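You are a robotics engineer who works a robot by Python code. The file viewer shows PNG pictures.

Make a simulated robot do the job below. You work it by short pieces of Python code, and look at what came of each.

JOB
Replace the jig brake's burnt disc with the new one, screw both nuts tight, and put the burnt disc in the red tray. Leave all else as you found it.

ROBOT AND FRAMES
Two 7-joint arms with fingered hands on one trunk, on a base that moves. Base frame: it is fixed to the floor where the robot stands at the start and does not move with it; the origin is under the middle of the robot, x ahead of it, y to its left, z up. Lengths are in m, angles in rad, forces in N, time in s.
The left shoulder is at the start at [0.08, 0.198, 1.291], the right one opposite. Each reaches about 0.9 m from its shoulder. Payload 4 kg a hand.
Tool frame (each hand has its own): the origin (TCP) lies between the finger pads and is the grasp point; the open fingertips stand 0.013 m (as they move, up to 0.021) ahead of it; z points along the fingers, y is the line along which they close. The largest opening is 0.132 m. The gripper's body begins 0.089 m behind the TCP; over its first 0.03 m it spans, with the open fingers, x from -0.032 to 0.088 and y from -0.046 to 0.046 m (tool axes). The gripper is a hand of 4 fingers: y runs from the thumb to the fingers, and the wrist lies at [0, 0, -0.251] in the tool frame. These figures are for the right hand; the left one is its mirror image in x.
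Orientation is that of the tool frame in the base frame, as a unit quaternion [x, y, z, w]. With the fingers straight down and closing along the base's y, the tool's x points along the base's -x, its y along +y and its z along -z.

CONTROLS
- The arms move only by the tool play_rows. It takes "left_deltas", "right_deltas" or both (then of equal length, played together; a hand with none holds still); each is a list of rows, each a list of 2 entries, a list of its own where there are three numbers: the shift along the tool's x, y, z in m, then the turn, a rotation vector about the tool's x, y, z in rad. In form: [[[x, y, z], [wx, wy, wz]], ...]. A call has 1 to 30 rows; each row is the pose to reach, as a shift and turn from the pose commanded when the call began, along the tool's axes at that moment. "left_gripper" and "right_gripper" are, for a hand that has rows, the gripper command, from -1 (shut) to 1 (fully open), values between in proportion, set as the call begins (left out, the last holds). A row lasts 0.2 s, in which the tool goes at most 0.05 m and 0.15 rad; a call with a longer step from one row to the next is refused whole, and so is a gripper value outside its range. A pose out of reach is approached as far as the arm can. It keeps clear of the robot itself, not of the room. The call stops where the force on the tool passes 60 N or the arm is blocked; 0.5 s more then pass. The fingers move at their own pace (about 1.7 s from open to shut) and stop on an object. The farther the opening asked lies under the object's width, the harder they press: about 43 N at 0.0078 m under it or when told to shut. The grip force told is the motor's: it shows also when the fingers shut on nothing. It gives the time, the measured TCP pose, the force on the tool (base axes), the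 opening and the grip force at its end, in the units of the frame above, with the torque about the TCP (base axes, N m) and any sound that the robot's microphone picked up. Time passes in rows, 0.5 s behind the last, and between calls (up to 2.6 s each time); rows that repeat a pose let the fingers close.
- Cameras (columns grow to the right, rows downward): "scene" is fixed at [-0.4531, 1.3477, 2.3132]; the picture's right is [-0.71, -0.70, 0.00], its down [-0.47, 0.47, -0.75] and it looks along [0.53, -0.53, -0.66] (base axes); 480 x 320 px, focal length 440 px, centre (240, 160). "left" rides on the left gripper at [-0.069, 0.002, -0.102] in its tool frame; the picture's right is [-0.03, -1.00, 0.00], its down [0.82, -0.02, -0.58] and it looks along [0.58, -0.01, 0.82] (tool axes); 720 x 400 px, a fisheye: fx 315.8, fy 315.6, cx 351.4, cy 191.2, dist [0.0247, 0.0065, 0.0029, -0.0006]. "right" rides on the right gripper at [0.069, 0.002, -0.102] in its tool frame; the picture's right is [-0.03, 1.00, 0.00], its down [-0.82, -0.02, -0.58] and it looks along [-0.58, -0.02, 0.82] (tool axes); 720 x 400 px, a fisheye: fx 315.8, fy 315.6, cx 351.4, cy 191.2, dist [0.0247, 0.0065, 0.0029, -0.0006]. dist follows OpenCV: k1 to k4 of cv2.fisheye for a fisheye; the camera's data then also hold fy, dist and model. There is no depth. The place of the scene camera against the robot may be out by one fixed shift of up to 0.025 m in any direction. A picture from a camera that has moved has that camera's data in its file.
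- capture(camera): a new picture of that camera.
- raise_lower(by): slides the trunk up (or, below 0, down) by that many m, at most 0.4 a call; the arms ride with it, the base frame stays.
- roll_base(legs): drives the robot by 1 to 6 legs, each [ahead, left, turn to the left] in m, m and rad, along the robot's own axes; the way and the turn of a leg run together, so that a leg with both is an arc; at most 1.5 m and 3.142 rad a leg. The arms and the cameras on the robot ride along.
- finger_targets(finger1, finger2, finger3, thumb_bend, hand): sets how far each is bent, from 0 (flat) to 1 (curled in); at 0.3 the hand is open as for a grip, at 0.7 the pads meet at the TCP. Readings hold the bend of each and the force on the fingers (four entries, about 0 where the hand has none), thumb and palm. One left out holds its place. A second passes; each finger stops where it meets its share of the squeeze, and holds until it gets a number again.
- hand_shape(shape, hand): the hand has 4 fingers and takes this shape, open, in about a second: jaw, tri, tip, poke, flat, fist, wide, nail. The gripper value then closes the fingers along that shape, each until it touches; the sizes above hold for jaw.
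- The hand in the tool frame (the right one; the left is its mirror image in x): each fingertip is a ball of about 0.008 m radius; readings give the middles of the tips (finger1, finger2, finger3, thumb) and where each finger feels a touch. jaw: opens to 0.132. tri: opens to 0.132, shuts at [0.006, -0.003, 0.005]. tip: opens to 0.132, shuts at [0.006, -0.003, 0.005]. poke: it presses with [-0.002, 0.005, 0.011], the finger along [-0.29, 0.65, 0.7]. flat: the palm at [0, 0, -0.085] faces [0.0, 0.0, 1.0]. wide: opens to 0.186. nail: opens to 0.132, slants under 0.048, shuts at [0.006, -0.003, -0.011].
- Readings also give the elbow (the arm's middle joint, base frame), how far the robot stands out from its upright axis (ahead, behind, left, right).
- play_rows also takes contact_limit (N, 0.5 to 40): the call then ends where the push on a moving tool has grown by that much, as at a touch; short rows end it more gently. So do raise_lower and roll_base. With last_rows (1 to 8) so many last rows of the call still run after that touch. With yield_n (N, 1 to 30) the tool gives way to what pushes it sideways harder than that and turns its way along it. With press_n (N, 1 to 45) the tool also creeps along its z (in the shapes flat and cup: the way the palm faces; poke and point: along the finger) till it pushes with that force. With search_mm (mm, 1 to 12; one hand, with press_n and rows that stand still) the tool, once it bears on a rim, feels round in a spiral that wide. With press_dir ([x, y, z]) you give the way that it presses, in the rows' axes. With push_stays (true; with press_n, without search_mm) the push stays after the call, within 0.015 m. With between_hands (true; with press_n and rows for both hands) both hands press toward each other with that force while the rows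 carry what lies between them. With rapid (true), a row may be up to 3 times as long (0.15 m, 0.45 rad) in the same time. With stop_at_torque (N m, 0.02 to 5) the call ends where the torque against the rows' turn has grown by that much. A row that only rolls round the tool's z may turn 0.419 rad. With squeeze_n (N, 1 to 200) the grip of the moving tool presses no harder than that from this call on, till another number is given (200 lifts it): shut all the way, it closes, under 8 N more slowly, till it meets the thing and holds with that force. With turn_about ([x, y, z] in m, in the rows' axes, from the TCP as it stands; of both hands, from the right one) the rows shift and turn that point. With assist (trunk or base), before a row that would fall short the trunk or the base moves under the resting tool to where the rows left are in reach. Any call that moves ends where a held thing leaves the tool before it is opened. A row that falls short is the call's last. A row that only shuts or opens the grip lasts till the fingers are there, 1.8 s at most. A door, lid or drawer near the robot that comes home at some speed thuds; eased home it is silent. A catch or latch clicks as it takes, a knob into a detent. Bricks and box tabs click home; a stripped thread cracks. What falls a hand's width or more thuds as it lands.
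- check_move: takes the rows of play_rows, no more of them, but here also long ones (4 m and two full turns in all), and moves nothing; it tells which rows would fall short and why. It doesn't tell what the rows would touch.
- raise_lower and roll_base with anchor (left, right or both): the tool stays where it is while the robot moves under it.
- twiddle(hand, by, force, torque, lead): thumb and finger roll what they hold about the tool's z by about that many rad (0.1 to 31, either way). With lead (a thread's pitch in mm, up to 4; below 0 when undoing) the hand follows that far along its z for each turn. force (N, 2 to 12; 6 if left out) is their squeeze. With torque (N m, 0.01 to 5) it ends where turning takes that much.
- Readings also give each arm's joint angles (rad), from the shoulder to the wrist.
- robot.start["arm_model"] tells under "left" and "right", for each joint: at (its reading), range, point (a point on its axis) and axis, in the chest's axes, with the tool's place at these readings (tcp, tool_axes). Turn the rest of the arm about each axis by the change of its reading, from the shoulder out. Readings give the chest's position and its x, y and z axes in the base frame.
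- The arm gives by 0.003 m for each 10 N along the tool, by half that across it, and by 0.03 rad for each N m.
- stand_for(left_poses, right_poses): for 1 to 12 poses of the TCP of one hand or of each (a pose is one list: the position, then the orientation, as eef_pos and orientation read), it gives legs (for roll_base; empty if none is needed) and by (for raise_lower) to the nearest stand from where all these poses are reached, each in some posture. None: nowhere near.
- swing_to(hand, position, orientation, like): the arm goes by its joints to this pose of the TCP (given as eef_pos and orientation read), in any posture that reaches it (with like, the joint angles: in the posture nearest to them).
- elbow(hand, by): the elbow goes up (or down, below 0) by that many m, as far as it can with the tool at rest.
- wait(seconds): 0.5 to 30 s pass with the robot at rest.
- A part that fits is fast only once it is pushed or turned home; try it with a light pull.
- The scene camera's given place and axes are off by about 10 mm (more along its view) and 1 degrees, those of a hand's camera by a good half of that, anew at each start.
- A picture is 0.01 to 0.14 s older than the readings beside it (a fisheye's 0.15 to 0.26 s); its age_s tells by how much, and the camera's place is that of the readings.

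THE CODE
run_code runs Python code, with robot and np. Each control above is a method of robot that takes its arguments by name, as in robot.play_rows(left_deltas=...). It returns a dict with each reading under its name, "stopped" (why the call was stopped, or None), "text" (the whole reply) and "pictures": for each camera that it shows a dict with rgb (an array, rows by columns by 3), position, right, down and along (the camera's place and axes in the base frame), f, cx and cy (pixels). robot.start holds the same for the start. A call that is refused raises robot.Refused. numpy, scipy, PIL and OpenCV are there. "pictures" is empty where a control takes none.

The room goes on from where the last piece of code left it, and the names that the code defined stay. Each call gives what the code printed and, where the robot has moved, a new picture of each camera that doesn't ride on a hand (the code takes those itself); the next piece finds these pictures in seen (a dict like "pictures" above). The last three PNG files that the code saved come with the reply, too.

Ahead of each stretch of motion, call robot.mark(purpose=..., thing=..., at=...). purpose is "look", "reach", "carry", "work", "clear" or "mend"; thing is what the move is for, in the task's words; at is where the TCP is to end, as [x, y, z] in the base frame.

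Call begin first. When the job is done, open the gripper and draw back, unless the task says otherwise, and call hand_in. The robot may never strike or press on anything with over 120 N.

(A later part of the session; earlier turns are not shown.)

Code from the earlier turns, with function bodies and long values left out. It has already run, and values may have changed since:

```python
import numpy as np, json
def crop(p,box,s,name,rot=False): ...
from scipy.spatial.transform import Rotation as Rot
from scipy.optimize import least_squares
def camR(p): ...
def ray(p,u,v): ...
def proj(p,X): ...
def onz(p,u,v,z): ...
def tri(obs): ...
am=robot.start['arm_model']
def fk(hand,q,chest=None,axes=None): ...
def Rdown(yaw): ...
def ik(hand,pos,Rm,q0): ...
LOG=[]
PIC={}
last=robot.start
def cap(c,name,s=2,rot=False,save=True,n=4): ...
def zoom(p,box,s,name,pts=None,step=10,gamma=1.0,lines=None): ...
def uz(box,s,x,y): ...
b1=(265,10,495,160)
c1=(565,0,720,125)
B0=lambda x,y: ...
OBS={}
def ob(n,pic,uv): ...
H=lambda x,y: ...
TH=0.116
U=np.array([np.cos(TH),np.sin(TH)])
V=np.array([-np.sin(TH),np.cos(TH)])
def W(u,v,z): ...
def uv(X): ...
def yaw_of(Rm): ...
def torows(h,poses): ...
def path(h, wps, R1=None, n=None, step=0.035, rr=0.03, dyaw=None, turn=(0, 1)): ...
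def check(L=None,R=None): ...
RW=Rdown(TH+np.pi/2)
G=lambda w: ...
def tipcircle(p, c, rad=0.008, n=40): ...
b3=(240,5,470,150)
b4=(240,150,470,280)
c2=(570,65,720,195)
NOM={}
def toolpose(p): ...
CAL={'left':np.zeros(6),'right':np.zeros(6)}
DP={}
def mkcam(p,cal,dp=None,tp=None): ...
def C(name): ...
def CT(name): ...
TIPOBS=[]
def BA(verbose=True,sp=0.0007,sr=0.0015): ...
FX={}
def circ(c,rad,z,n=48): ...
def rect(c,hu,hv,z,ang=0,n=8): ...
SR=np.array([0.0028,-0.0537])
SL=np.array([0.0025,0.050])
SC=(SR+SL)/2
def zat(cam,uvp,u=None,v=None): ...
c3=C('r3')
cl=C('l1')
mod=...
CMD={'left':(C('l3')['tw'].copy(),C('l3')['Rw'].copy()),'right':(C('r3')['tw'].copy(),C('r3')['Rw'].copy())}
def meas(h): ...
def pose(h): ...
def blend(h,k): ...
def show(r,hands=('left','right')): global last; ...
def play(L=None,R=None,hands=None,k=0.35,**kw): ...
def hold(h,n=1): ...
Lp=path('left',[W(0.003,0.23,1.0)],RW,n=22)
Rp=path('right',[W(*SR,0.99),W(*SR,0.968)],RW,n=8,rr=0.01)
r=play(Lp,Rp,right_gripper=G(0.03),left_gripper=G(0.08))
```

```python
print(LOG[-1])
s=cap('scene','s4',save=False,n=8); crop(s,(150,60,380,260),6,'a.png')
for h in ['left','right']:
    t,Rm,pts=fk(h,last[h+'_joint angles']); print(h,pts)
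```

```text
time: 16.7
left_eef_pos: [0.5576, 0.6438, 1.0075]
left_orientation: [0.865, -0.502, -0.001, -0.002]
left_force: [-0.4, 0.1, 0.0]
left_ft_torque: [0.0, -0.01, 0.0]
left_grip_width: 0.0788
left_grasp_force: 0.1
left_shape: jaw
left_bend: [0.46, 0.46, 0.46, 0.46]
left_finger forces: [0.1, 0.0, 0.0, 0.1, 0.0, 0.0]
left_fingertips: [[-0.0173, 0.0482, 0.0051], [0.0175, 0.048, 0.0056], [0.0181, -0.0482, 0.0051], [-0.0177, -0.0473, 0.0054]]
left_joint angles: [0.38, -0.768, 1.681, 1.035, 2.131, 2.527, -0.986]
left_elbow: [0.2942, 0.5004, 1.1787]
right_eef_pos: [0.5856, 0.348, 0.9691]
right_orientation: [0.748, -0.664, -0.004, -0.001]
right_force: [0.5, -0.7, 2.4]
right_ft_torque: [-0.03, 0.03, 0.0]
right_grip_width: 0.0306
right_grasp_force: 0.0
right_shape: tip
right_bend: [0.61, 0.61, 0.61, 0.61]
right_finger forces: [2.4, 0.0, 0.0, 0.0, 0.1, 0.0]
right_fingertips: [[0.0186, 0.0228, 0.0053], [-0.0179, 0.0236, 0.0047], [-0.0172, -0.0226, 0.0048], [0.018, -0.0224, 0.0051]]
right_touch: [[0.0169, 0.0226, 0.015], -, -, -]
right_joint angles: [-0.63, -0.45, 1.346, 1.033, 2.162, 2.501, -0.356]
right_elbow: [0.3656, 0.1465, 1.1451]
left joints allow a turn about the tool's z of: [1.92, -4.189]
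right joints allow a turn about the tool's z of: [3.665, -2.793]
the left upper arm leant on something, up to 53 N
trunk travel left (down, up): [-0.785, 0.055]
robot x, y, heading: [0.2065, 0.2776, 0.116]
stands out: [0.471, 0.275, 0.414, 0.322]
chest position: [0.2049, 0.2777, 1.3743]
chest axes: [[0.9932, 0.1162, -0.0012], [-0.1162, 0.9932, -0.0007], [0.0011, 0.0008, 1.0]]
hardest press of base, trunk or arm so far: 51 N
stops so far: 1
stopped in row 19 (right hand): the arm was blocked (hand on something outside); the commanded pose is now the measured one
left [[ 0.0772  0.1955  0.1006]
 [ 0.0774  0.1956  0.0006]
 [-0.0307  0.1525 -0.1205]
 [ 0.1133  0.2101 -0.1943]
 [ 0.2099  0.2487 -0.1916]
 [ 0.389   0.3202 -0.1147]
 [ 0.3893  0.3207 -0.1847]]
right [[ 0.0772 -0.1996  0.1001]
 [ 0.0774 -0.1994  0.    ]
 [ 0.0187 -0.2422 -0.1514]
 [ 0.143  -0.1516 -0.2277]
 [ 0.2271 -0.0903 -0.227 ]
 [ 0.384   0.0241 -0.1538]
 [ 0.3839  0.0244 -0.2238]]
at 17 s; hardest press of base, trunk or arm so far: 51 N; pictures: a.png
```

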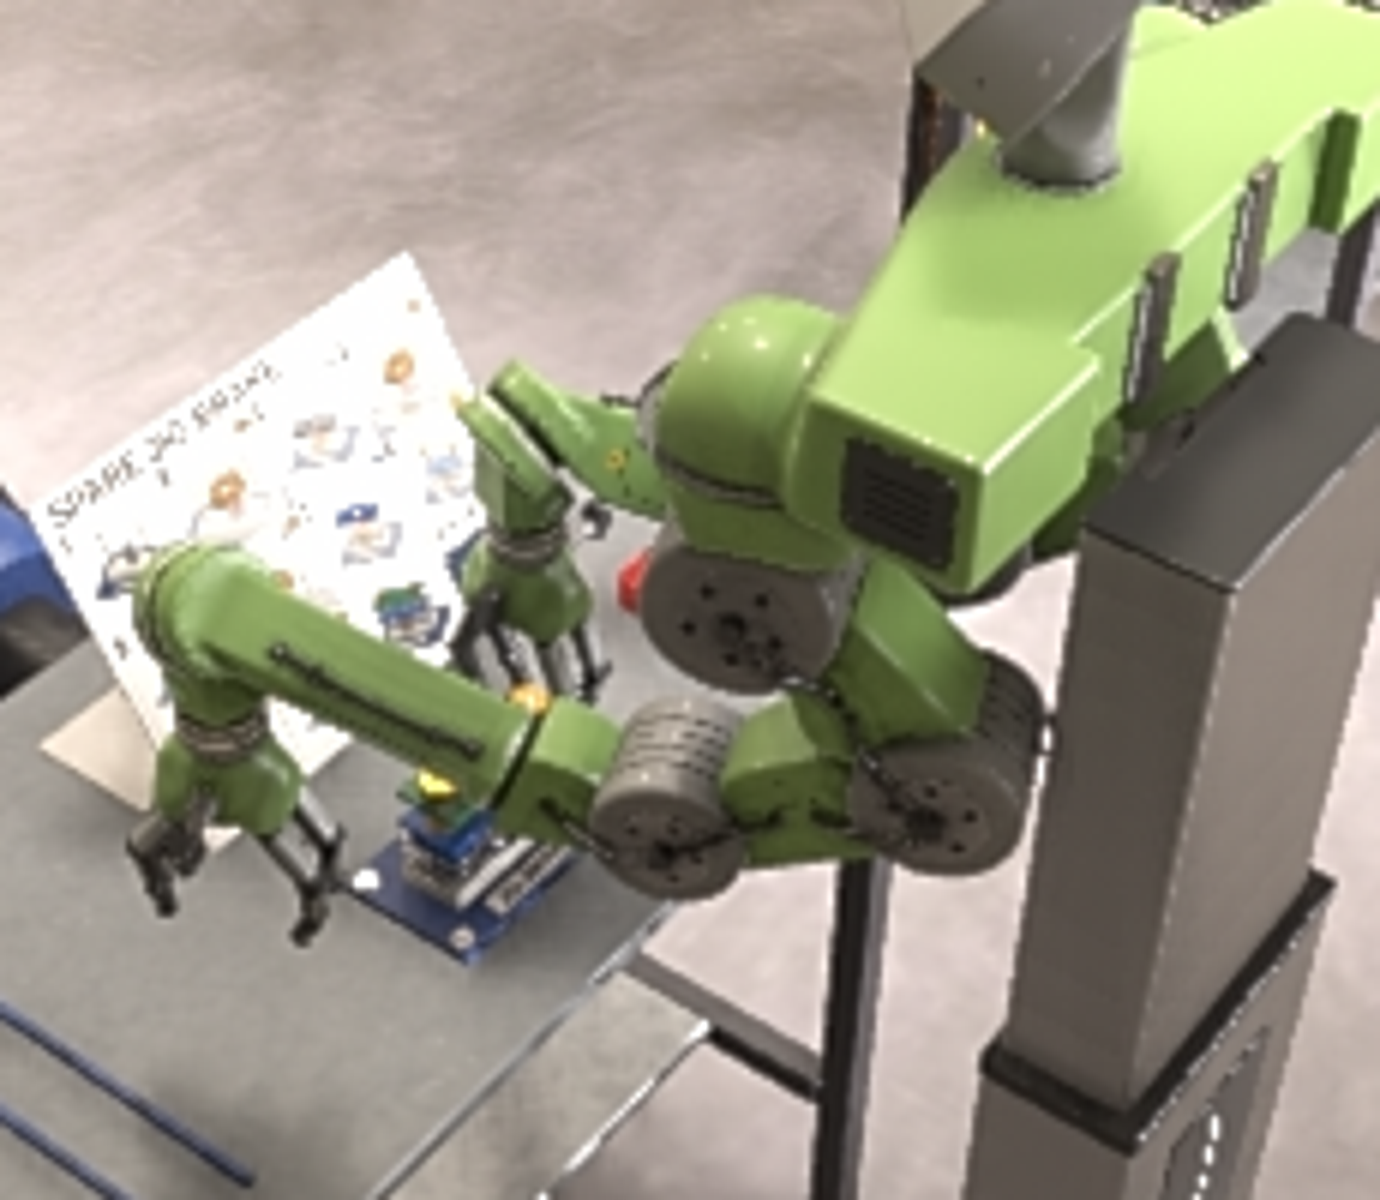

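```python
b5=(250,10,460,215)
zoom('r4',b5,6,'a',gamma=0.7,lines=[proj(C('r4'),m) for m in [circ(SR,0.0143,0.967),rect(SC,0.027,0.07,0.952)]])
c4=(200,110,530,345); zoom('l4',c4,4,'b',gamma=0.7)
def colclear(hand,q):
    sg=1 if hand=='left' else -1
    t,Rm,pts=fk(hand,q); az=np.arctan2(*(t-pts[1])[[1,0]]); e=np.array([np.cos(az),np.sin(az)]); n=np.array([-e[1],e[0]])
    best=9
    for cx in np.linspace(-0.062,-0.2,8):
        d=np.array([cx,sg*0.081])-pts[2][:2]; best=min(best,np.hypot(max(abs(d@e)-0.055,0),max(abs(d@n)-0.055,0)))
    return best
def chestT():
    return np.array(last['chest position']),np.array(last['chest axes']).T
def ikp(hand,X,Rm,pitch,dz=0):
    c,A=chestT(); c=c+[0,0,dz]; pos=A.T@(X-c); Rl=A.T@Rm
    m=am[hand];lo,hi=np.array(m['range']).T; q0=np.array(last[hand+'_joint angles'])
    def f(q):
        t,Rr,_=fk(hand,q)
        return np.r_[(t-pos)*10,Rot.from_matrix(Rl.T@Rr).as_rotvec()*2,0.01*(q[1]+q[2]+q[3]-np.pi/2-pitch)]
    s=least_squares(f,np.clip(q0,lo+1e-3,hi-1e-3),bounds=(lo,hi))
    return s.x,np.linalg.norm(s.fun[:6])
print('now',colclear('left',last['left_joint angles']),'l3',colclear('left',[0.499,-0.511,1.681,0.822,2.04,2.646,0.756]))
for dz in [0,0.045]:
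  print('trunk',dz)
  for h,pt in [('left',(0.07,0.25,1.0)),('left',(0.003,0,1.0)),('left',(0.003,0,0.9)),('left',(0.05,0.13,1.0)),('left',(0.025,0.368,0.95)),('left',(0.025,0.368,0.865)),('left',(0.195,0.368,0.865)),('right',(0.04,-0.36,0.92)),('right',(0.04,-0.2,0.87)),('right',(0.04,-0.2,1.0)),('right',(0.28,-0.356,0.86))]:
    o=[]
    for pitch in [0.15,0.3,0.45]:
        q,e=ikp(h,W(*pt),RW,pitch,dz); o.append('j2 %.2f j3 %.2f p %.2f cl %.3f e %.3f'%(q[1],q[2],q[1]+q[2]+q[3]-np.pi/2,colclear(h,q),e))
    print(h,pt,' | '.join(o))
```

```text
now 0.0008349909514120124 l3 0.040483101238455756
trunk 0
left (0.07, 0.25, 1.0) j2 -0.45 j3 1.66 p 0.29 cl 0.042 e 0.000 | j2 -0.45 j3 1.64 p 0.30 cl 0.043 e 0.000 | j2 -0.31 j3 1.29 p 0.45 cl 0.064 e 0.000
left (0.003, 0, 1.0) j2 -0.79 j3 1.66 p 0.37 cl 0.102 e 0.000 | j2 -0.79 j3 1.66 p 0.37 cl 0.102 e 0.000 | j2 -0.67 j3 1.46 p 0.45 cl 0.102 e 0.000
left (0.003, 0, 0.9) j2 -0.72 j3 1.41 p 0.15 cl 0.102 e 0.000 | j2 -0.51 j3 0.99 p 0.30 cl 0.102 e 0.000 | j2 -0.16 j3 0.36 p 0.45 cl 0.102 e 0.000
left (0.05, 0.13, 1.0) j2 -0.66 j3 1.66 p 0.35 cl 0.054 e 0.000 | j2 -0.66 j3 1.66 p 0.35 cl 0.054 e 0.000 | j2 -0.54 j3 1.42 p 0.45 cl 0.055 e 0.000
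left (0.025, 0.368, 0.95) j2 -0.37 j3 1.57 p 0.15 cl 0.065 e 0.000 | j2 -0.27 j3 1.22 p 0.30 cl 0.081 e 0.000 | j2 -0.06 j3 0.75 p 0.45 cl 0.116 e 0.000
left (0.025, 0.368, 0.865) j2 -0.17 j3 0.89 p 0.15 cl 0.097 e 0.000 | j2 0.16 j3 0.15 p 0.30 cl 0.153 e 0.000 | j2 0.34 j3 -0.21 p 0.32 cl 0.182 e 0.000
left (0.195, 0.368, 0.865) j2 0.85 j3 -0.21 p 0.01 cl 0.247 e 0.000 | j2 0.85 j3 -0.21 p 0.01 cl 0.247 e 0.000 | j2 0.85 j3 -0.21 p 0.01 cl 0.247 e 0.000
right (0.04, -0.36, 0.92) j2 -0.66 j3 1.53 p 0.15 cl 0.028 e 0.000 | j2 -0.49 j3 1.15 p 0.30 cl 0.041 e 0.000 | j2 -0.21 j3 0.63 p 0.45 cl 0.078 e 0.000
right (0.04, -0.2, 0.87) j2 -0.50 j3 1.12 p 0.15 cl 0.091 e 0.000 | j2 -0.23 j3 0.58 p 0.30 cl 0.093 e 0.000 | j2 0.17 j3 -0.21 p 0.39 cl 0.124 e 0.000
right (0.04, -0.2, 1.0) j2 -0.67 j3 1.66 p 0.35 cl 0.091 e 0.000 | j2 -0.67 j3 1.66 p 0.35 cl 0.091 e 0.000 | j2 -0.55 j3 1.42 p 0.45 cl 0.091 e 0.000
right (0.28, -0.356, 0.86) j2 1.12 j3 -0.21 p -0.27 cl 0.254 e 0.000 | j2 1.12 j3 -0.21 p -0.27 cl 0.254 e 0.000 | j2 1.12 j3 -0.21 p -0.27 cl 0.254 e 0.001
trunk 0.045
left (0.07, 0.25, 1.0) j2 -0.48 j3 1.66 p 0.15 cl 0.038 e 0.000 | j2 -0.37 j3 1.32 p 0.30 cl 0.054 e 0.000 | j2 -0.17 j3 0.88 p 0.45 cl 0.087 e 0.000
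left (0.003, 0, 1.0) j2 -0.83 j3 1.66 p 0.22 cl 0.102 e 0.000 | j2 -0.73 j3 1.48 p 0.30 cl 0.102 e 0.000 | j2 -0.51 j3 1.08 p 0.45 cl 0.102 e 0.000
left (0.003, 0, 0.9) j2 -0.53 j3 1.00 p 0.15 cl 0.102 e 0.000 | j2 -0.21 j3 0.37 p 0.30 cl 0.102 e 0.000 | j2 0.09 j3 -0.21 p 0.35 cl 0.114 e 0.000
left (0.05, 0.13, 1.0) j2 -0.70 j3 1.66 p 0.21 cl 0.054 e 0.000 | j2 -0.60 j3 1.44 p 0.30 cl 0.055 e 0.000 | j2 -0.39 j3 1.03 p 0.45 cl 0.060 e 0.000
left (0.025, 0.368, 0.95) j2 -0.30 j3 1.25 p 0.15 cl 0.076 e 0.000 | j2 -0.12 j3 0.80 p 0.30 cl 0.105 e 0.000 | j2 0.37 j3 -0.20 p 0.44 cl 0.186 e 0.000
left (0.025, 0.368, 0.865) j2 0.11 j3 0.22 p 0.15 cl 0.145 e 0.000 | j2 0.33 j3 -0.21 p 0.18 cl 0.179 e 0.000 | j2 0.33 j3 -0.21 p 0.18 cl 0.179 e 0.000
left (0.195, 0.368, 0.865) j2 0.91 j3 -0.21 p -0.20 cl 0.254 e 0.000 | j2 0.91 j3 -0.21 p -0.20 cl 0.254 e 0.000 | j2 0.91 j3 -0.21 p -0.20 cl 0.254 e 0.000
right (0.04, -0.36, 0.92) j2 -0.51 j3 1.16 p 0.15 cl 0.038 e 0.000 | j2 -0.26 j3 0.65 p 0.30 cl 0.070 e 0.000 | j2 0.18 j3 -0.21 p 0.40 cl 0.141 e 0.000
right (0.04, -0.2, 0.87) j2 -0.26 j3 0.60 p 0.15 cl 0.092 e 0.000 | j2 0.15 j3 -0.21 p 0.24 cl 0.121 e 0.000 | j2 0.15 j3 -0.21 p 0.24 cl 0.121 e 0.000
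right (0.04, -0.2, 1.0) j2 -0.71 j3 1.66 p 0.21 cl 0.091 e 0.000 | j2 -0.61 j3 1.44 p 0.30 cl 0.091 e 0.000 | j2 -0.40 j3 1.03 p 0.45 cl 0.091 e 0.000
right (0.28, -0.356, 0.86) j2 1.08 j3 -0.21 p -0.37 cl 0.251 e 0.130 | j2 1.08 j3 -0.21 p -0.37 cl 0.251 e 0.130 | j2 1.08 j3 -0.21 p -0.37 cl 0.251 e 0.130
at 17 s; hardest press of base, trunk or arm so far: 51 N; pictures: a.png, b.png
```

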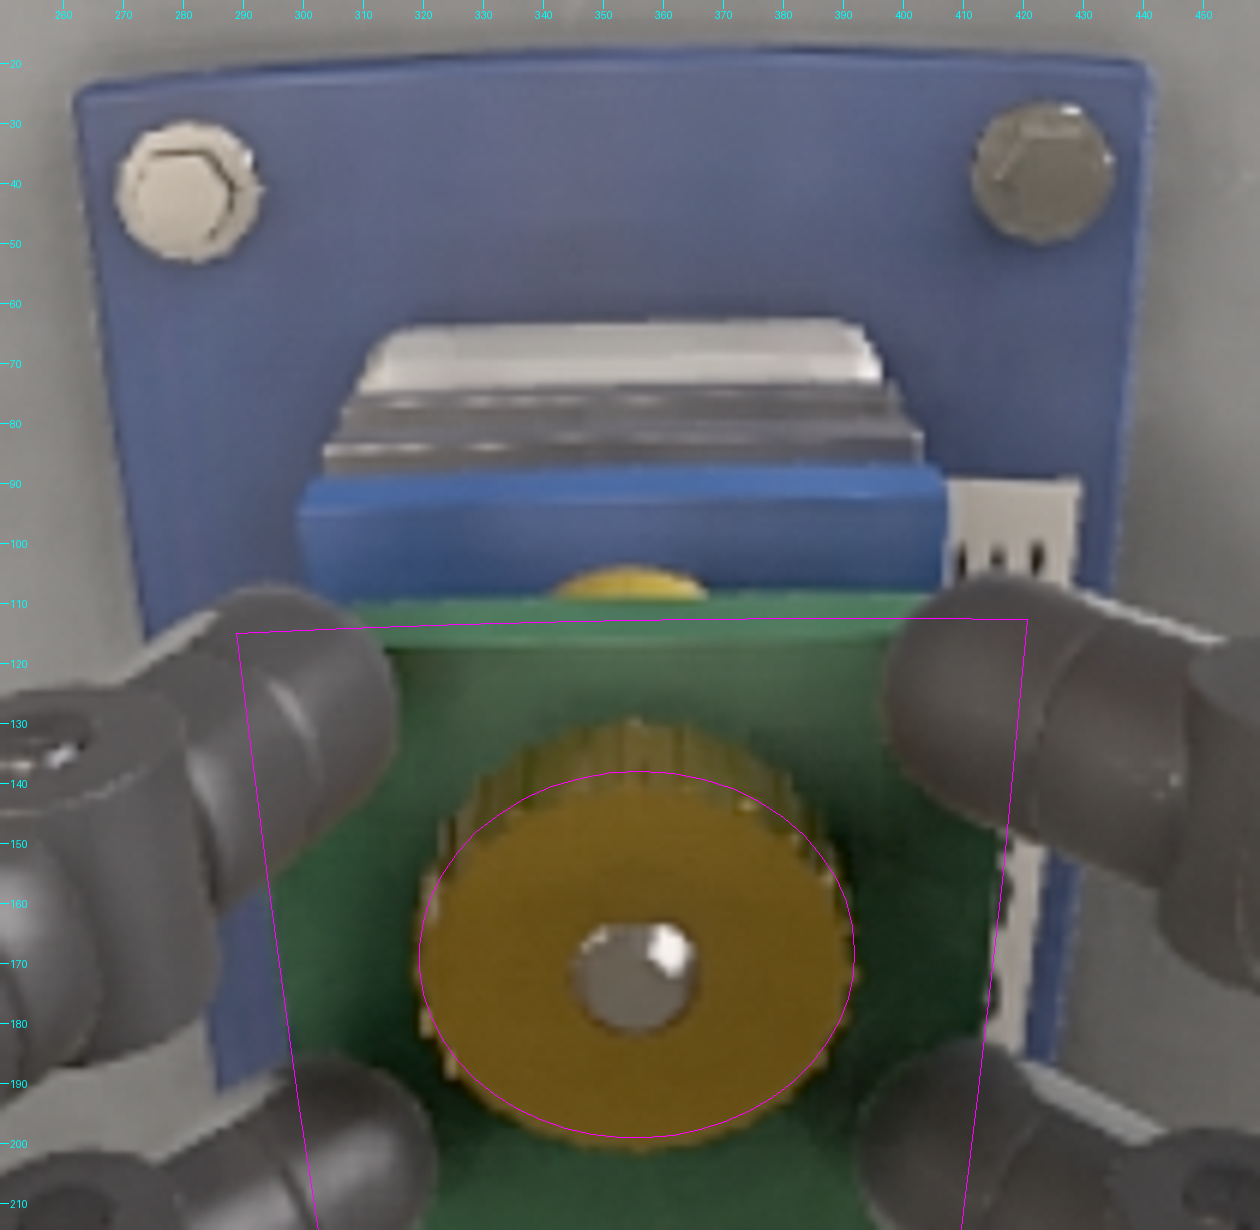

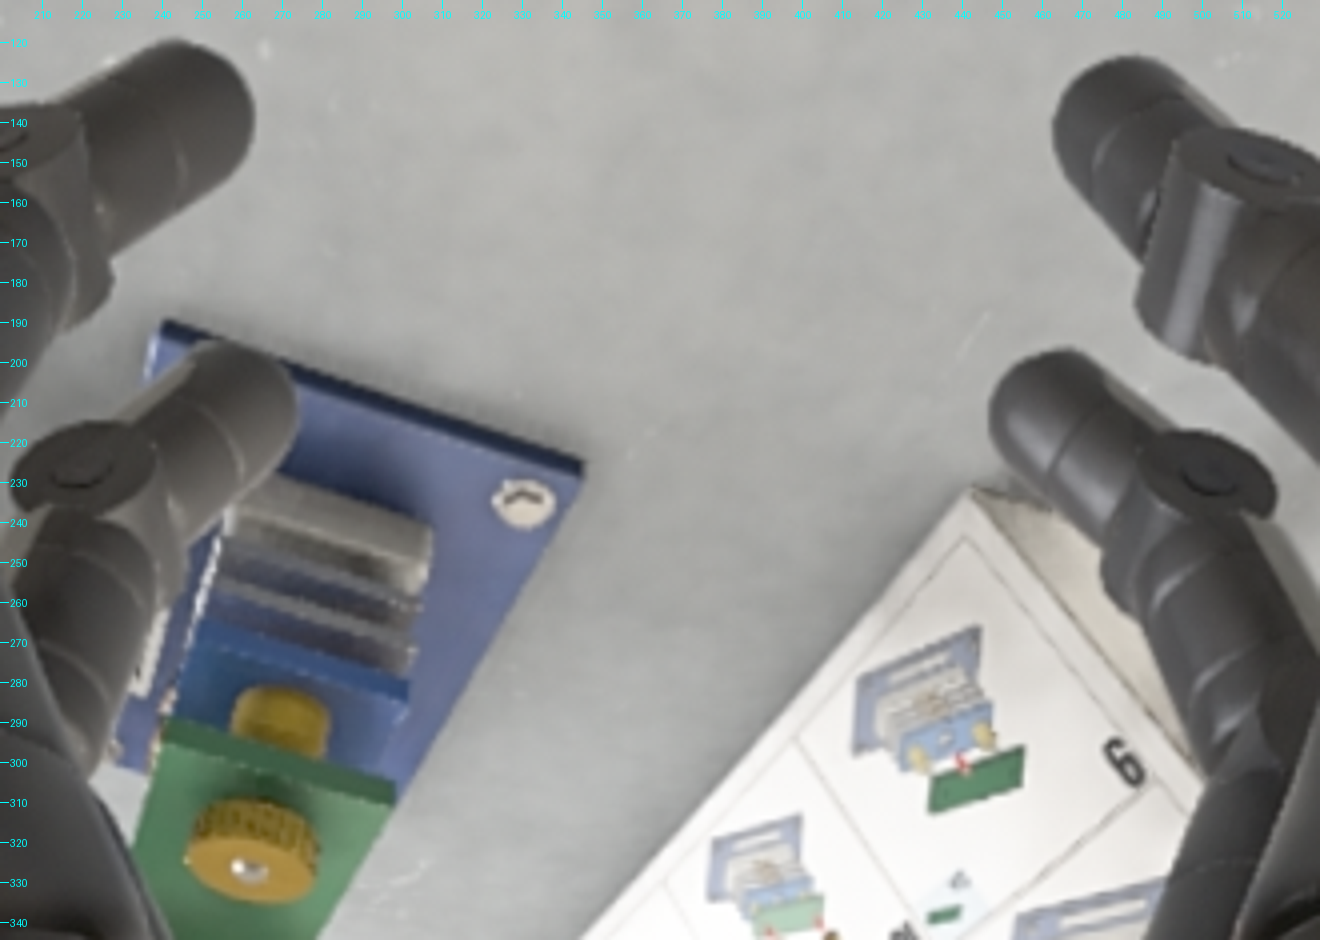

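```python
for c,xy in [([0.018,-0.023,0.005],(274,709)),([0.018,0.023,0.005],(1009,696)),([-0.018,-0.023,0.005],(330,1160)),([-0.018,0.023,0.005],(966,1149))]:
    TIPOBS.append(('r4',np.array(c),uz(b5,6,*xy)))
for c,xy in [([-0.018,0.0478,0.0053],(175,120)),([-0.018,-0.0478,0.0053],(1133,136)),([0.018,0.0478,0.0053],(229,409)),([0.018,-0.0478,0.0053],(1059,418))]:
    TIPOBS.append(('l4',np.array(c),uz(c4,4,*xy)))
ob('studR','r4',uz(b5,6,635,980)); ob('bFR','r4',uz(b5,6,72,98)); ob('bNR','r4',uz(b5,6,1157,72)); ob('lab3','r4',uz(b5,6,1081,481))
ob('studL','r4',H(716.5,629)); ob('gFL','r4',H(639,621)); ob('gNL','r4',H(794,617)); ob('rail1','r4',H(807,689)); ob('rail2','r4',H(799,721)); ob('tabL','r4',H(866,733))
ob('studL','l4',uz(c4,4,250,870)); ob('gNL','l4',uz(c4,4,160,738)); ob('gFL','l4',uz(c4,4,396,806)); ob('bFL','l4',uz(c4,4,583,477)); ob('bNL','l4',uz(c4,4,159,333)); ob('plL','l4',uz(c4,4,970,490))
ob('rail1f','l4',H(1212,233)); ob('rail2f','l4',H(1275,134)); ob('rail1f','l3',H(499,454)); ob('rail2f','l3',H(578,507))
ZOBS=[]
TV=np.zeros(2)
def BA(verbose=True,sp=0.0007,sr=0.0015):
    global TV
    names=sorted({k for o in OBS.values() for k in o}); fs=[n for n,o in OBS.items() if len(o)>1]
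    X0=[tri([(C(k),*x) for k,x in OBS[n].items()])[0] for n in fs]
    x0=np.r_[CAL['left'],CAL['right'],TV,np.concatenate([DP.get(k,np.zeros(6)) for k in names]),np.concatenate(X0)]
    def un(x):
        cal={'left':x[:6],'right':x[6:12]}; dp={k:x[14+6*i:20+6*i] for i,k in enumerate(names)}
        return cal,dp,x[14+6*len(names):].reshape(-1,3),x[12:14]
    def f(x,lab=None):
        cal,dp,X,tv=un(x); res=list(tv/0.0015)
        for h in cal: res+=list(cal[h][:3]/0.004)+list(cal[h][3:]/0.008)
        for k in names: res+=list(dp[k][:3]/sp)+list(dp[k][3:]/sr)
        for ns,z,sd in ZOBS: res.append((np.mean([X[fs.index(n)][2] for n in ns])-z)/sd)
        for k in names:
            cam=mkcam(PIC[k],cal[PIC[k]['cam']],dp[k]); idx=[i for i,n in enumerate(fs) if k in OBS[n]]
            if not idx: continue
            e=proj(cam,X[idx])-np.array([OBS[fs[i]][k] for i in idx]); res+=list(e.ravel()/0.6)
            if lab is not None: lab+=[(k,fs[i],e[j]) for j,i in enumerate(idx)]
        for k,c,x_ in TIPOBS:
            e=proj(mkcam(PIC[k],cal[PIC[k]['cam']],None,(np.zeros(3),np.eye(3))),c+[0,np.sign(c[1])*tv[0],tv[1]])[0]-x_; res+=list(e/0.8)
            if lab is not None: lab.append((k,'tip',e))
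        return np.array(res)
    s=least_squares(f,x0,loss='soft_l1',f_scale=2.0,x_scale=0.001)
    cal,dp,X,TV=un(s.x); CAL.update({h:cal[h].copy() for h in cal}); DP.update({k:v.copy() for k,v in dp.items()})
    FX.update({n:X[i].copy() for i,n in enumerate(fs)})
    if verbose:
        lab=[]; f(s.x,lab); print('cost',s.cost,'rms',np.sqrt(np.mean([e@e for _,_,e in lab])/2)); print([(k,n,e.round(1).tolist()) for k,n,e in lab if np.linalg.norm(e)>1.2 or n=='tip'])
        print(CAL,TV)
        for n in fs:
            if verbose==2 or n.startswith(('stud','g','rail','tab','scr')): print(n,uv(FX[n]),len(OBS[n]))
        print({k:(DP[k][:3]*1000).round(1).tolist() for k in names})
BA()
ZOBS=[(['gNR','gFR'],0.9553,0.0008)]
BA()
```

```text
cost 52.15103775680811 rms 0.40873641075850614
[('r0', 'gNL', [0.1, -1.6]), ('r0', 'lab4', [-1.0, 1.1]), ('r2', 'gFR', [0.6, 2.0]), ('r3', 'tip', [0.1, -0.8]), ('r3', 'tip', [1.6, 0.2]), ('r3', 'tip', [0.9, -0.4]), ('r3', 'tip', [-0.1, -1.1]), ('r4', 'tip', [-0.8, 0.7]), ('r4', 'tip', [-1.0, 0.5]), ('r4', 'tip', [-0.3, 0.4]), ('r4', 'tip', [-1.3, 0.2]), ('l4', 'tip', [-0.2, 0.6]), ('l4', 'tip', [-0.1, 0.4]), ('l4', 'tip', [-0.2, -0.2]), ('l4', 'tip', [0.3, -0.4])]
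{'left': array([-0.0018,  0.0039, -0.0017, -0.0005, -0.0045,  0.0119]), 'right': array([-0.0013, -0.0026, -0.0008, -0.0011, -0.0158, -0.0037])} [0.0001 0.0003]
studR [ 0.0031 -0.0537  0.9682] 5
studL [0.0026 0.05   0.9681] 7
gNR [-0.0239 -0.0713  0.9515] 4
gNL [-0.0243  0.0679  0.953 ] 7
gFL [0.0294 0.0686 0.9527] 7
gFR [ 0.0298 -0.0712  0.9524] 5
tabL [-0.1386  0.4577  0.8465] 6
rail1 [-0.069   0.3366  0.854 ] 7
rail2 [-0.0693  0.4012  0.8539] 7
scr1 [-0.0529 -0.2184  0.8461] 2
rail1f [0.2491 0.3383 0.8579] 2
rail2f [0.2506 0.4027 0.856 ] 2
{'l0': [0.4, -0.1, -0.1], 'l1': [0.0, -0.3, 0.1], 'l2': [0.4, 0.2, -0.1], 'l3': [-0.6, 0.3, 0.0], 'l4': [-0.3, -0.5, -0.3], 'r0': [-0.1, 0.1, -0.1], 'r1': [-0.3, 0.5, 0.3], 'r2': [1.4, 0.5, -0.6], 'r3': [-0.5, -0.2, 0.3], 'r4': [-0.1, -0.6, 0.3]}
cost 54.02401146980719 rms 0.41045576060443917
[('r0', 'gNR', [1.2, 0.3]), ('r0', 'gNL', [0.0, -1.6]), ('r0', 'lab4', [-1.0, 1.1]), ('r2', 'gFR', [0.5, 2.0]), ('r3', 'tip', [0.1, -0.8]), ('r3', 'tip', [1.6, 0.2]), ('r3', 'tip', [0.9, -0.5]), ('r3', 'tip', [-0.1, -1.2]), ('r4', 'tip', [-0.9, 0.7]), ('r4', 'tip', [-1.0, 0.5]), ('r4', 'tip', [-0.3, 0.3]), ('r4', 'tip', [-1.2, 0.1]), ('l4', 'tip', [-0.1, 0.6]), ('l4', 'tip', [-0.1, 0.4]), ('l4', 'tip', [-0.2, -0.2]), ('l4', 'tip', [0.3, -0.5])]
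{'left': array([-0.0019,  0.0039, -0.0039, -0.0003, -0.0042,  0.012 ]), 'right': array([-0.0012, -0.0026, -0.0031, -0.0011, -0.0159, -0.0036])} [ 0.0001 -0.0018]
studR [ 0.003  -0.0537  0.9707] 5
studL [0.0026 0.05   0.9705] 7
gNR [-0.0239 -0.0713  0.9541] 4
gNL [-0.0243  0.0679  0.9554] 7
gFL [0.0294 0.0686 0.9551] 7
gFR [ 0.0297 -0.0712  0.955 ] 5
tabL [-0.1385  0.4577  0.8488] 6
rail1 [-0.0689  0.3365  0.8564] 7
rail2 [-0.0693  0.4011  0.8562] 7
scr1 [-0.053  -0.2184  0.8485] 2
rail1f [0.2491 0.3382 0.8603] 2
rail2f [0.2506 0.4027 0.8584] 2
{'l0': [0.4, -0.1, -0.0], 'l1': [0.0, -0.3, 0.1], 'l2': [0.4, 0.2, -0.1], 'l3': [-0.6, 0.2, 0.1], 'l4': [-0.3, -0.5, -0.3], 'r0': [-0.0, 0.1, 0.0], 'r1': [-0.2, 0.5, 0.4], 'r2': [1.4, 0.5, -0.5], 'r3': [-0.6, -0.2, 0.4], 'r4': [-0.1, -0.5, 0.4]}
at 17 s; hardest press of base, trunk or arm so far: 51 N; pictures: none, as the robot has not moved
```

```python
SR=np.array([0.003,-0.0537]); SL=np.array([0.0026,0.050]); SC=(SR+SL)/2; ZT=0.8487
CMD['right']=(C('r4')['tw'].copy()+[0,0,-0.0005],C('r4')['Rw'].copy()); CMD['left']=(C('l4')['tw'].copy(),C('l4')['Rw'].copy())
def RY(a): return Rdown(TH+np.pi/2+a)
PARKL=W(0.075,0.25,1.025)
robot.mark(purpose='mend',thing='left arm clear of the column',at=PARKL.tolist())
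Lp=path('left',[PARKL],RY(-0.2),n=8)
Rp=path('right',[W(*SR,0.9712)],RW,n=2)
r=play(Lp,Rp); print(colclear('left',r['left_joint angles']))
cap('right','r5');cap('left','l5')
```

```text
t 18.7 stopped None chest z 1.3716
left uvz [0.075  0.2502 1.0244] (cmd [0.075 0.25  1.025] ) yaw -0.201 tilt [-0.001  0.003] F [0.3, 0.3, 0.4] T [-0.01, 0.0, -0.01] w 0.0788 gf 0.0 ff [0.1, 0.1, 0.0, 0.0, 0.0, 0.0] q [0.333, -0.394, 1.609, 0.756, 2.084, 2.588, -1.592]
right uvz [ 0.0031 -0.053   0.9705] (cmd [ 0.003  -0.0537  0.9712] ) yaw 0.002 tilt [ 0.002 -0.003] F [-0.4, -0.4, 0.1] T [0.0, 0.0, -0.02] w 0.031 gf 0.1 ff [0.1, 0.0, 0.1, 0.0, 0.1, 0.0] q [-0.635, -0.471, 1.407, 0.99, 2.159, 2.492, -0.347]
  >> the left upper arm leant on something, up to 5 N | hardest press of base, trunk or arm so far: 51 N | stops so far: 1
0.050842571867938426
at 19 s; hardest press of base, trunk or arm so far: 51 N; pictures: scene, r5.png, l5.png
```

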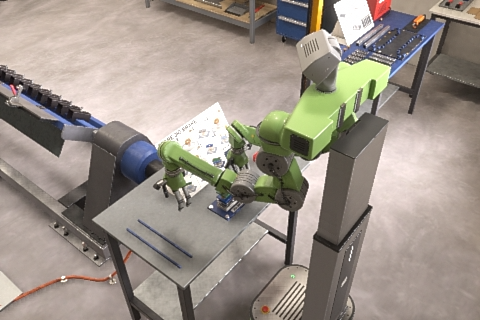

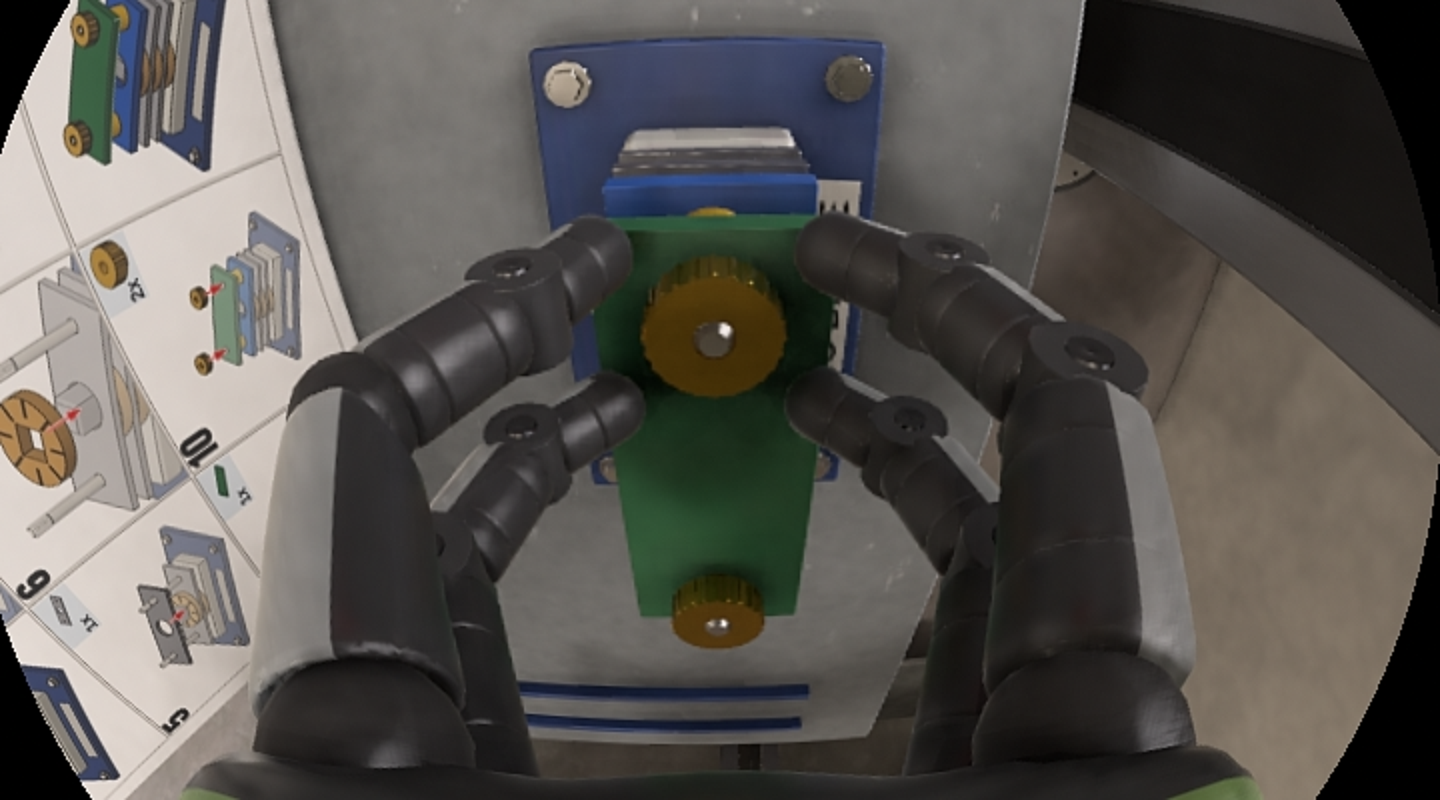

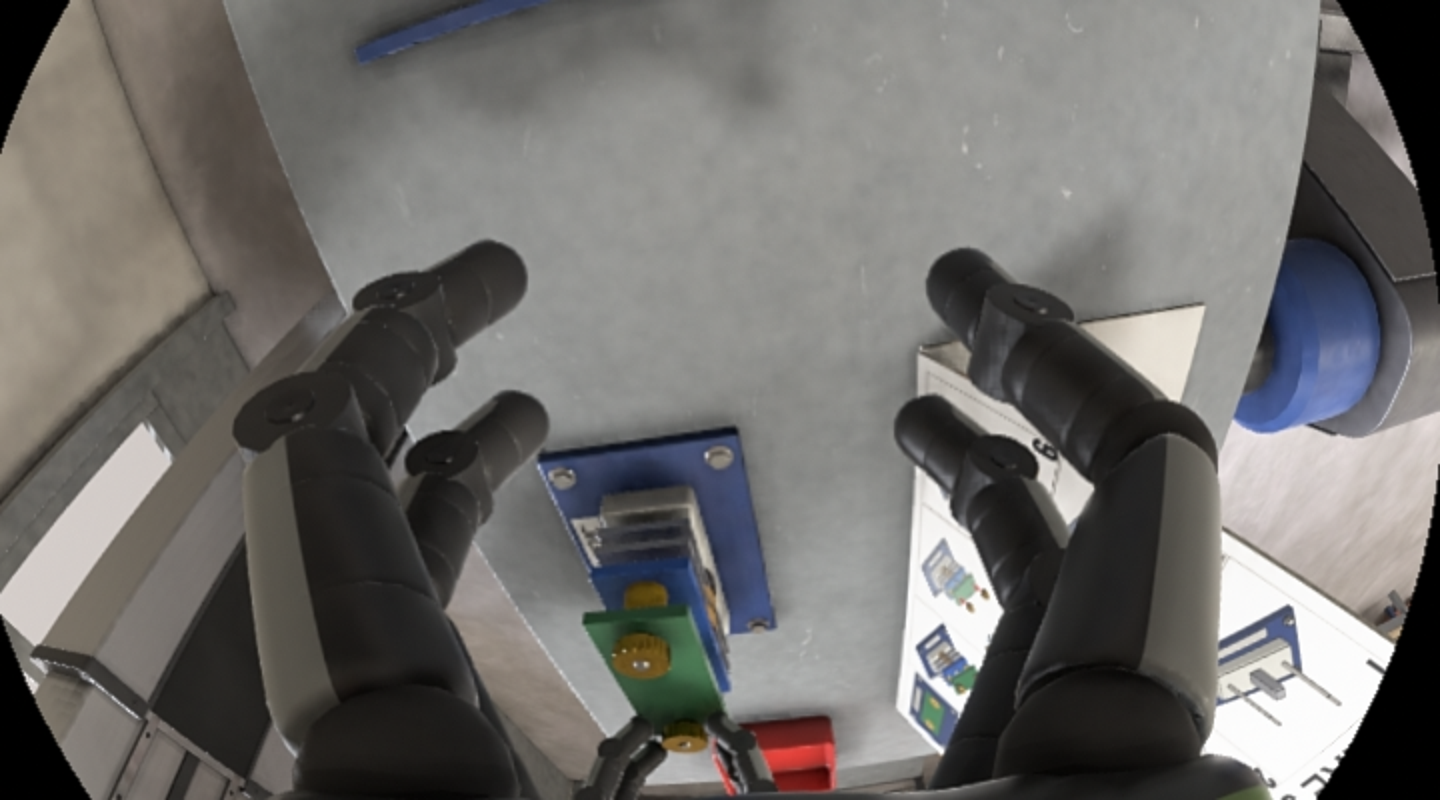

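```python
robot.mark(purpose='work',thing='unscrew right nut',at=W(*SR,0.985).tolist())
r=robot.twiddle(hand='right',by=-6.3,force=10,lead=-1.25); show(r,['right']); blend('right',1.0); print(r['text'])
cap('right','r6');cap('left','l6',save=False); zoom('l6',(270,280,400,400),8,'a',gamma=0.8)
```

```text
t 29.0 stopped the grip shut on nothing chest z 1.3716
right uvz [ 0.0025 -0.053   0.9712] (cmd [ 0.003  -0.0535  0.971 ] ) yaw 0.342 tilt [-0.002  0.   ] F [-1.3, 0.2, -0.1] T [0.0, -0.01, 0.05] w 0.0 gf 21.9 ff [0.0, 0.0, 0.0, 0.1, 0.0, 0.0] q [-0.632, -0.494, 1.459, 0.941, 2.194, 2.454, -0.658]
  >> hardest press of base, trunk or arm so far: 51 N | stops so far: 1 | fingers rolled: -0.349 | strokes: 1 | stopped: the grip shut on nothing
time: 29.0
left_eef_pos: [0.6218, 0.6568, 1.0251]
left_orientation: [-0.677, 0.736, 0.002, 0.001]
left_force: [0.4, -0.7, -0.4]
left_mean force: [-0.04, -0.04, 0.19]
left_ft_torque: [0.02, 0.02, 0.02]
left_grip_width: 0.0788
left_grasp_force: 0.1
left_shape: jaw
left_bend: [0.46, 0.46, 0.46, 0.46]
left_finger forces: [0.2, 0.0, 0.0, 0.0, 0.1, 0.0]
left_fingertips: [[-0.0173, 0.0482, 0.0051], [0.0175, 0.048, 0.0056], [0.0181, -0.0482, 0.0051], [-0.0177, -0.0473, 0.0054]]
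left_joint angles: [0.333, -0.394, 1.611, 0.756, 2.084, 2.588, -1.592]
left_elbow: [0.3517, 0.529, 1.1909]
right_eef_pos: [0.5846, 0.3481, 0.9717]
right_orientation: [0.849, -0.529, -0.001, 0.0]
right_force: [-1.3, 0.2, -0.1]
right_mean force: [-1.34, -0.94, 0.05]
right_ft_torque: [0.0, -0.01, 0.05]
right_grip_width: 0.0
right_grasp_force: 21.9
right_shape: tip
right_bend: [0.7, 0.73, 0.71, 0.7]
right_finger forces: [0.0, 0.0, 0.0, 0.1, 0.0, 0.0]
right_fingertips: [[0.0178, 0.0081, 0.006], [-0.0177, 0.001, 0.0042], [-0.0175, -0.0054, 0.0063], [0.0189, 0.003, 0.0035]]
right_joint angles: [-0.632, -0.494, 1.459, 0.941, 2.194, 2.454, -0.658]
right_elbow: [0.3622, 0.1428, 1.1561]
trunk travel left (down, up): [-0.781, 0.059]
robot x, y, heading: [0.2065, 0.2776, 0.116]
stands out: [0.538, 0.275, 0.425, 0.325]
chest position: [0.2059, 0.2768, 1.3716]
chest axes: [[0.9932, 0.1162, -0.0015], [-0.1162, 0.9932, -0.0006], [0.0014, 0.0008, 1.0]]
hardest press of base, trunk or arm so far: 51 N
stops so far: 1
fingers rolled: -0.349
strokes: 1
stopped: the grip shut on nothing
at 29 s; hardest press of base, trunk or arm so far: 51 N; pictures: scene, r6.png, a.png
```

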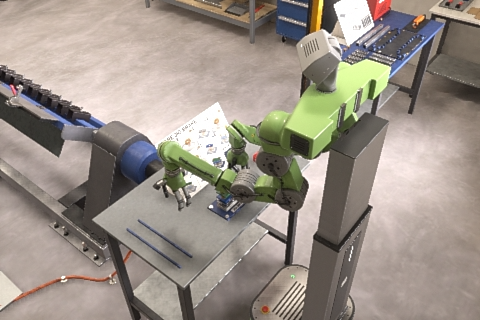

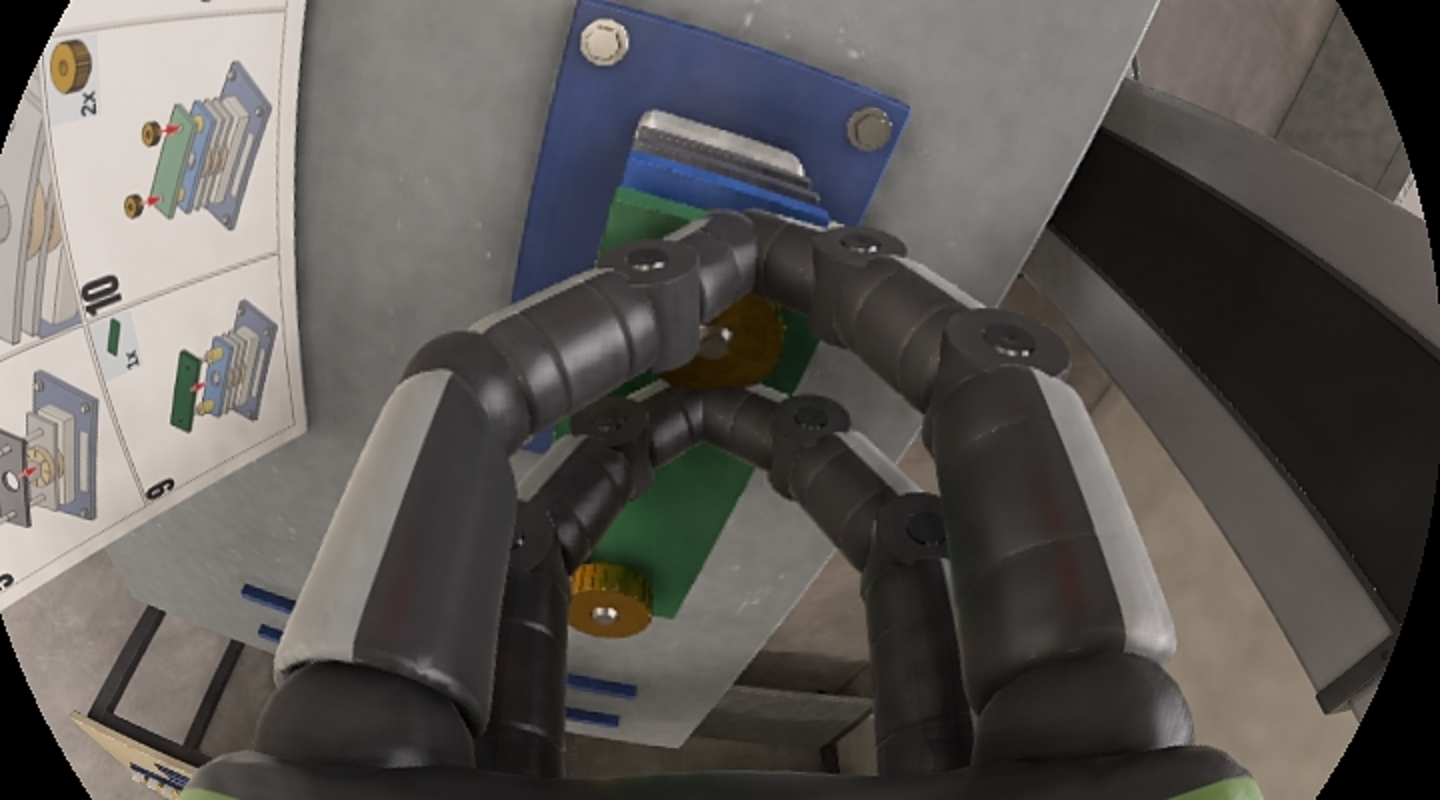

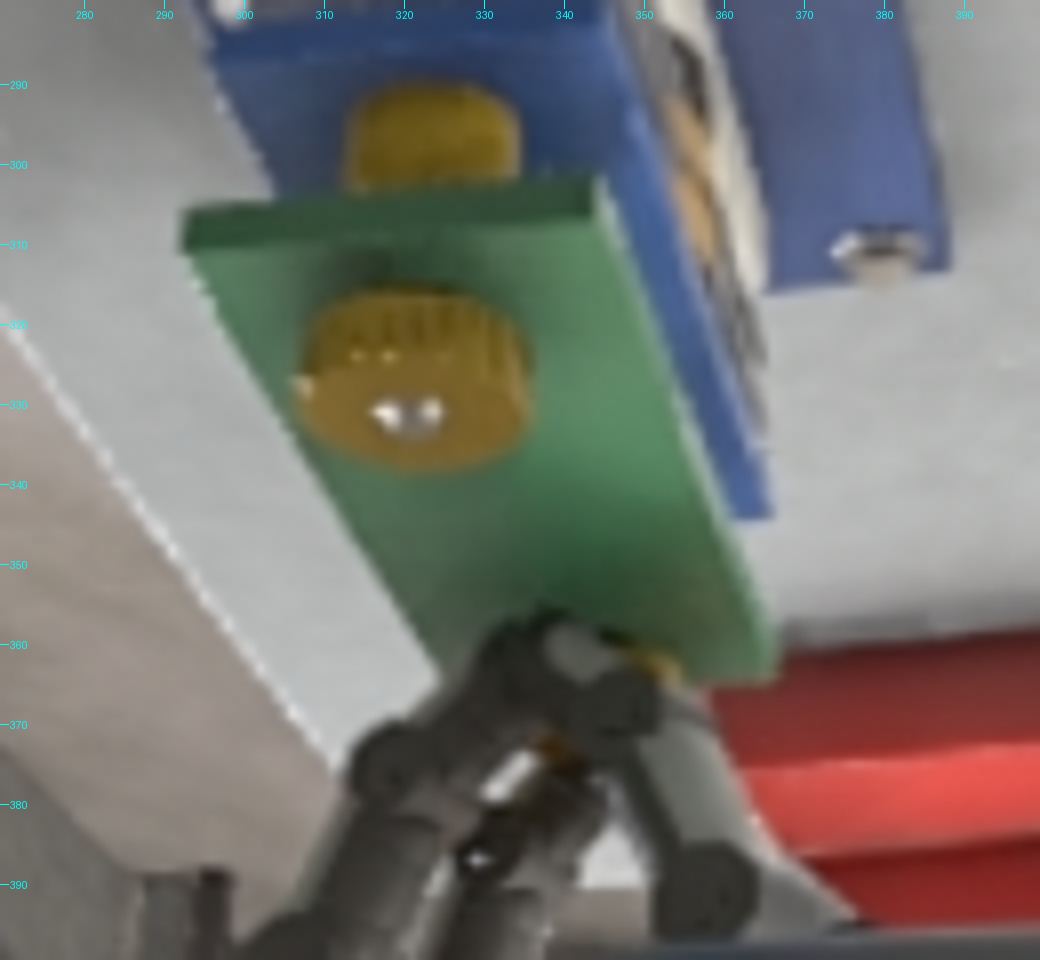

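```python
def tips(h): 
    print('  tips',last[h+'_fingertips'],'touch',last.get(h+'_touch'))
robot.mark(purpose='mend',thing='grip right nut anew',at=W(*SR,0.971).tolist())
r=play(R=[(W(*SR,0.971),RY(0.342))],right_gripper=G(0.022)); tips('right')
cap('right','r7',save=False); zoom('r7',(270,90,450,240),6,'a',gamma=0.7)
r=play(R=hold('right'),right_gripper=G(0.005),squeeze_n=200,k=0); tips('right')
cap('right','r8',save=False); zoom('r8',(270,90,450,240),6,'b',gamma=0.7)
```

```text
t 29.7 stopped None chest z 1.3712
right uvz [ 0.0032 -0.0545  0.9724] (cmd [ 0.003  -0.0537  0.971 ] ) yaw 0.333 tilt [0.006 0.004] F [-0.3, 0.3, 0.6] T [-0.02, 0.06, -0.02] w 0.0123 gf 0.1 ff [0.0, 0.1, 0.1, 0.1, 0.0, 0.0] q [-0.628, -0.499, 1.456, 0.956, 2.197, 2.449, -0.648]
  >> hardest press of base, trunk or arm so far: 51 N | stops so far: 1
  tips [[0.0179, 0.0125, 0.0047], [-0.0186, 0.011, 0.0041], [-0.0182, -0.0125, 0.0057], [0.019, -0.0119, 0.0043]] touch None
t 30.9 stopped None chest z 1.3714
right uvz [ 0.0026 -0.0536  0.9719] (cmd [ 0.0031 -0.054   0.9715] ) yaw 0.332 tilt [0.002 0.005] F [0.1, 1.3, 0.2] T [-0.01, 0.01, -0.05] w 0.0057 gf 7.9 ff [0.1, 0.0, 0.0, 0.0, 0.0, 0.1] q [-0.63, -0.501, 1.454, 0.956, 2.199, 2.449, -0.646]
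  >> hardest press of base, trunk or arm so far: 51 N | stops so far: 1
  tips [[0.018, 0.0074, 0.0026], [-0.0172, 0.0052, 0.0014], [-0.0182, -0.0067, 0.0029], [0.0189, -0.0047, 0.0033]] touch None
at 31 s; hardest press of base, trunk or arm so far: 51 N; pictures: scene, a.png, b.png
```

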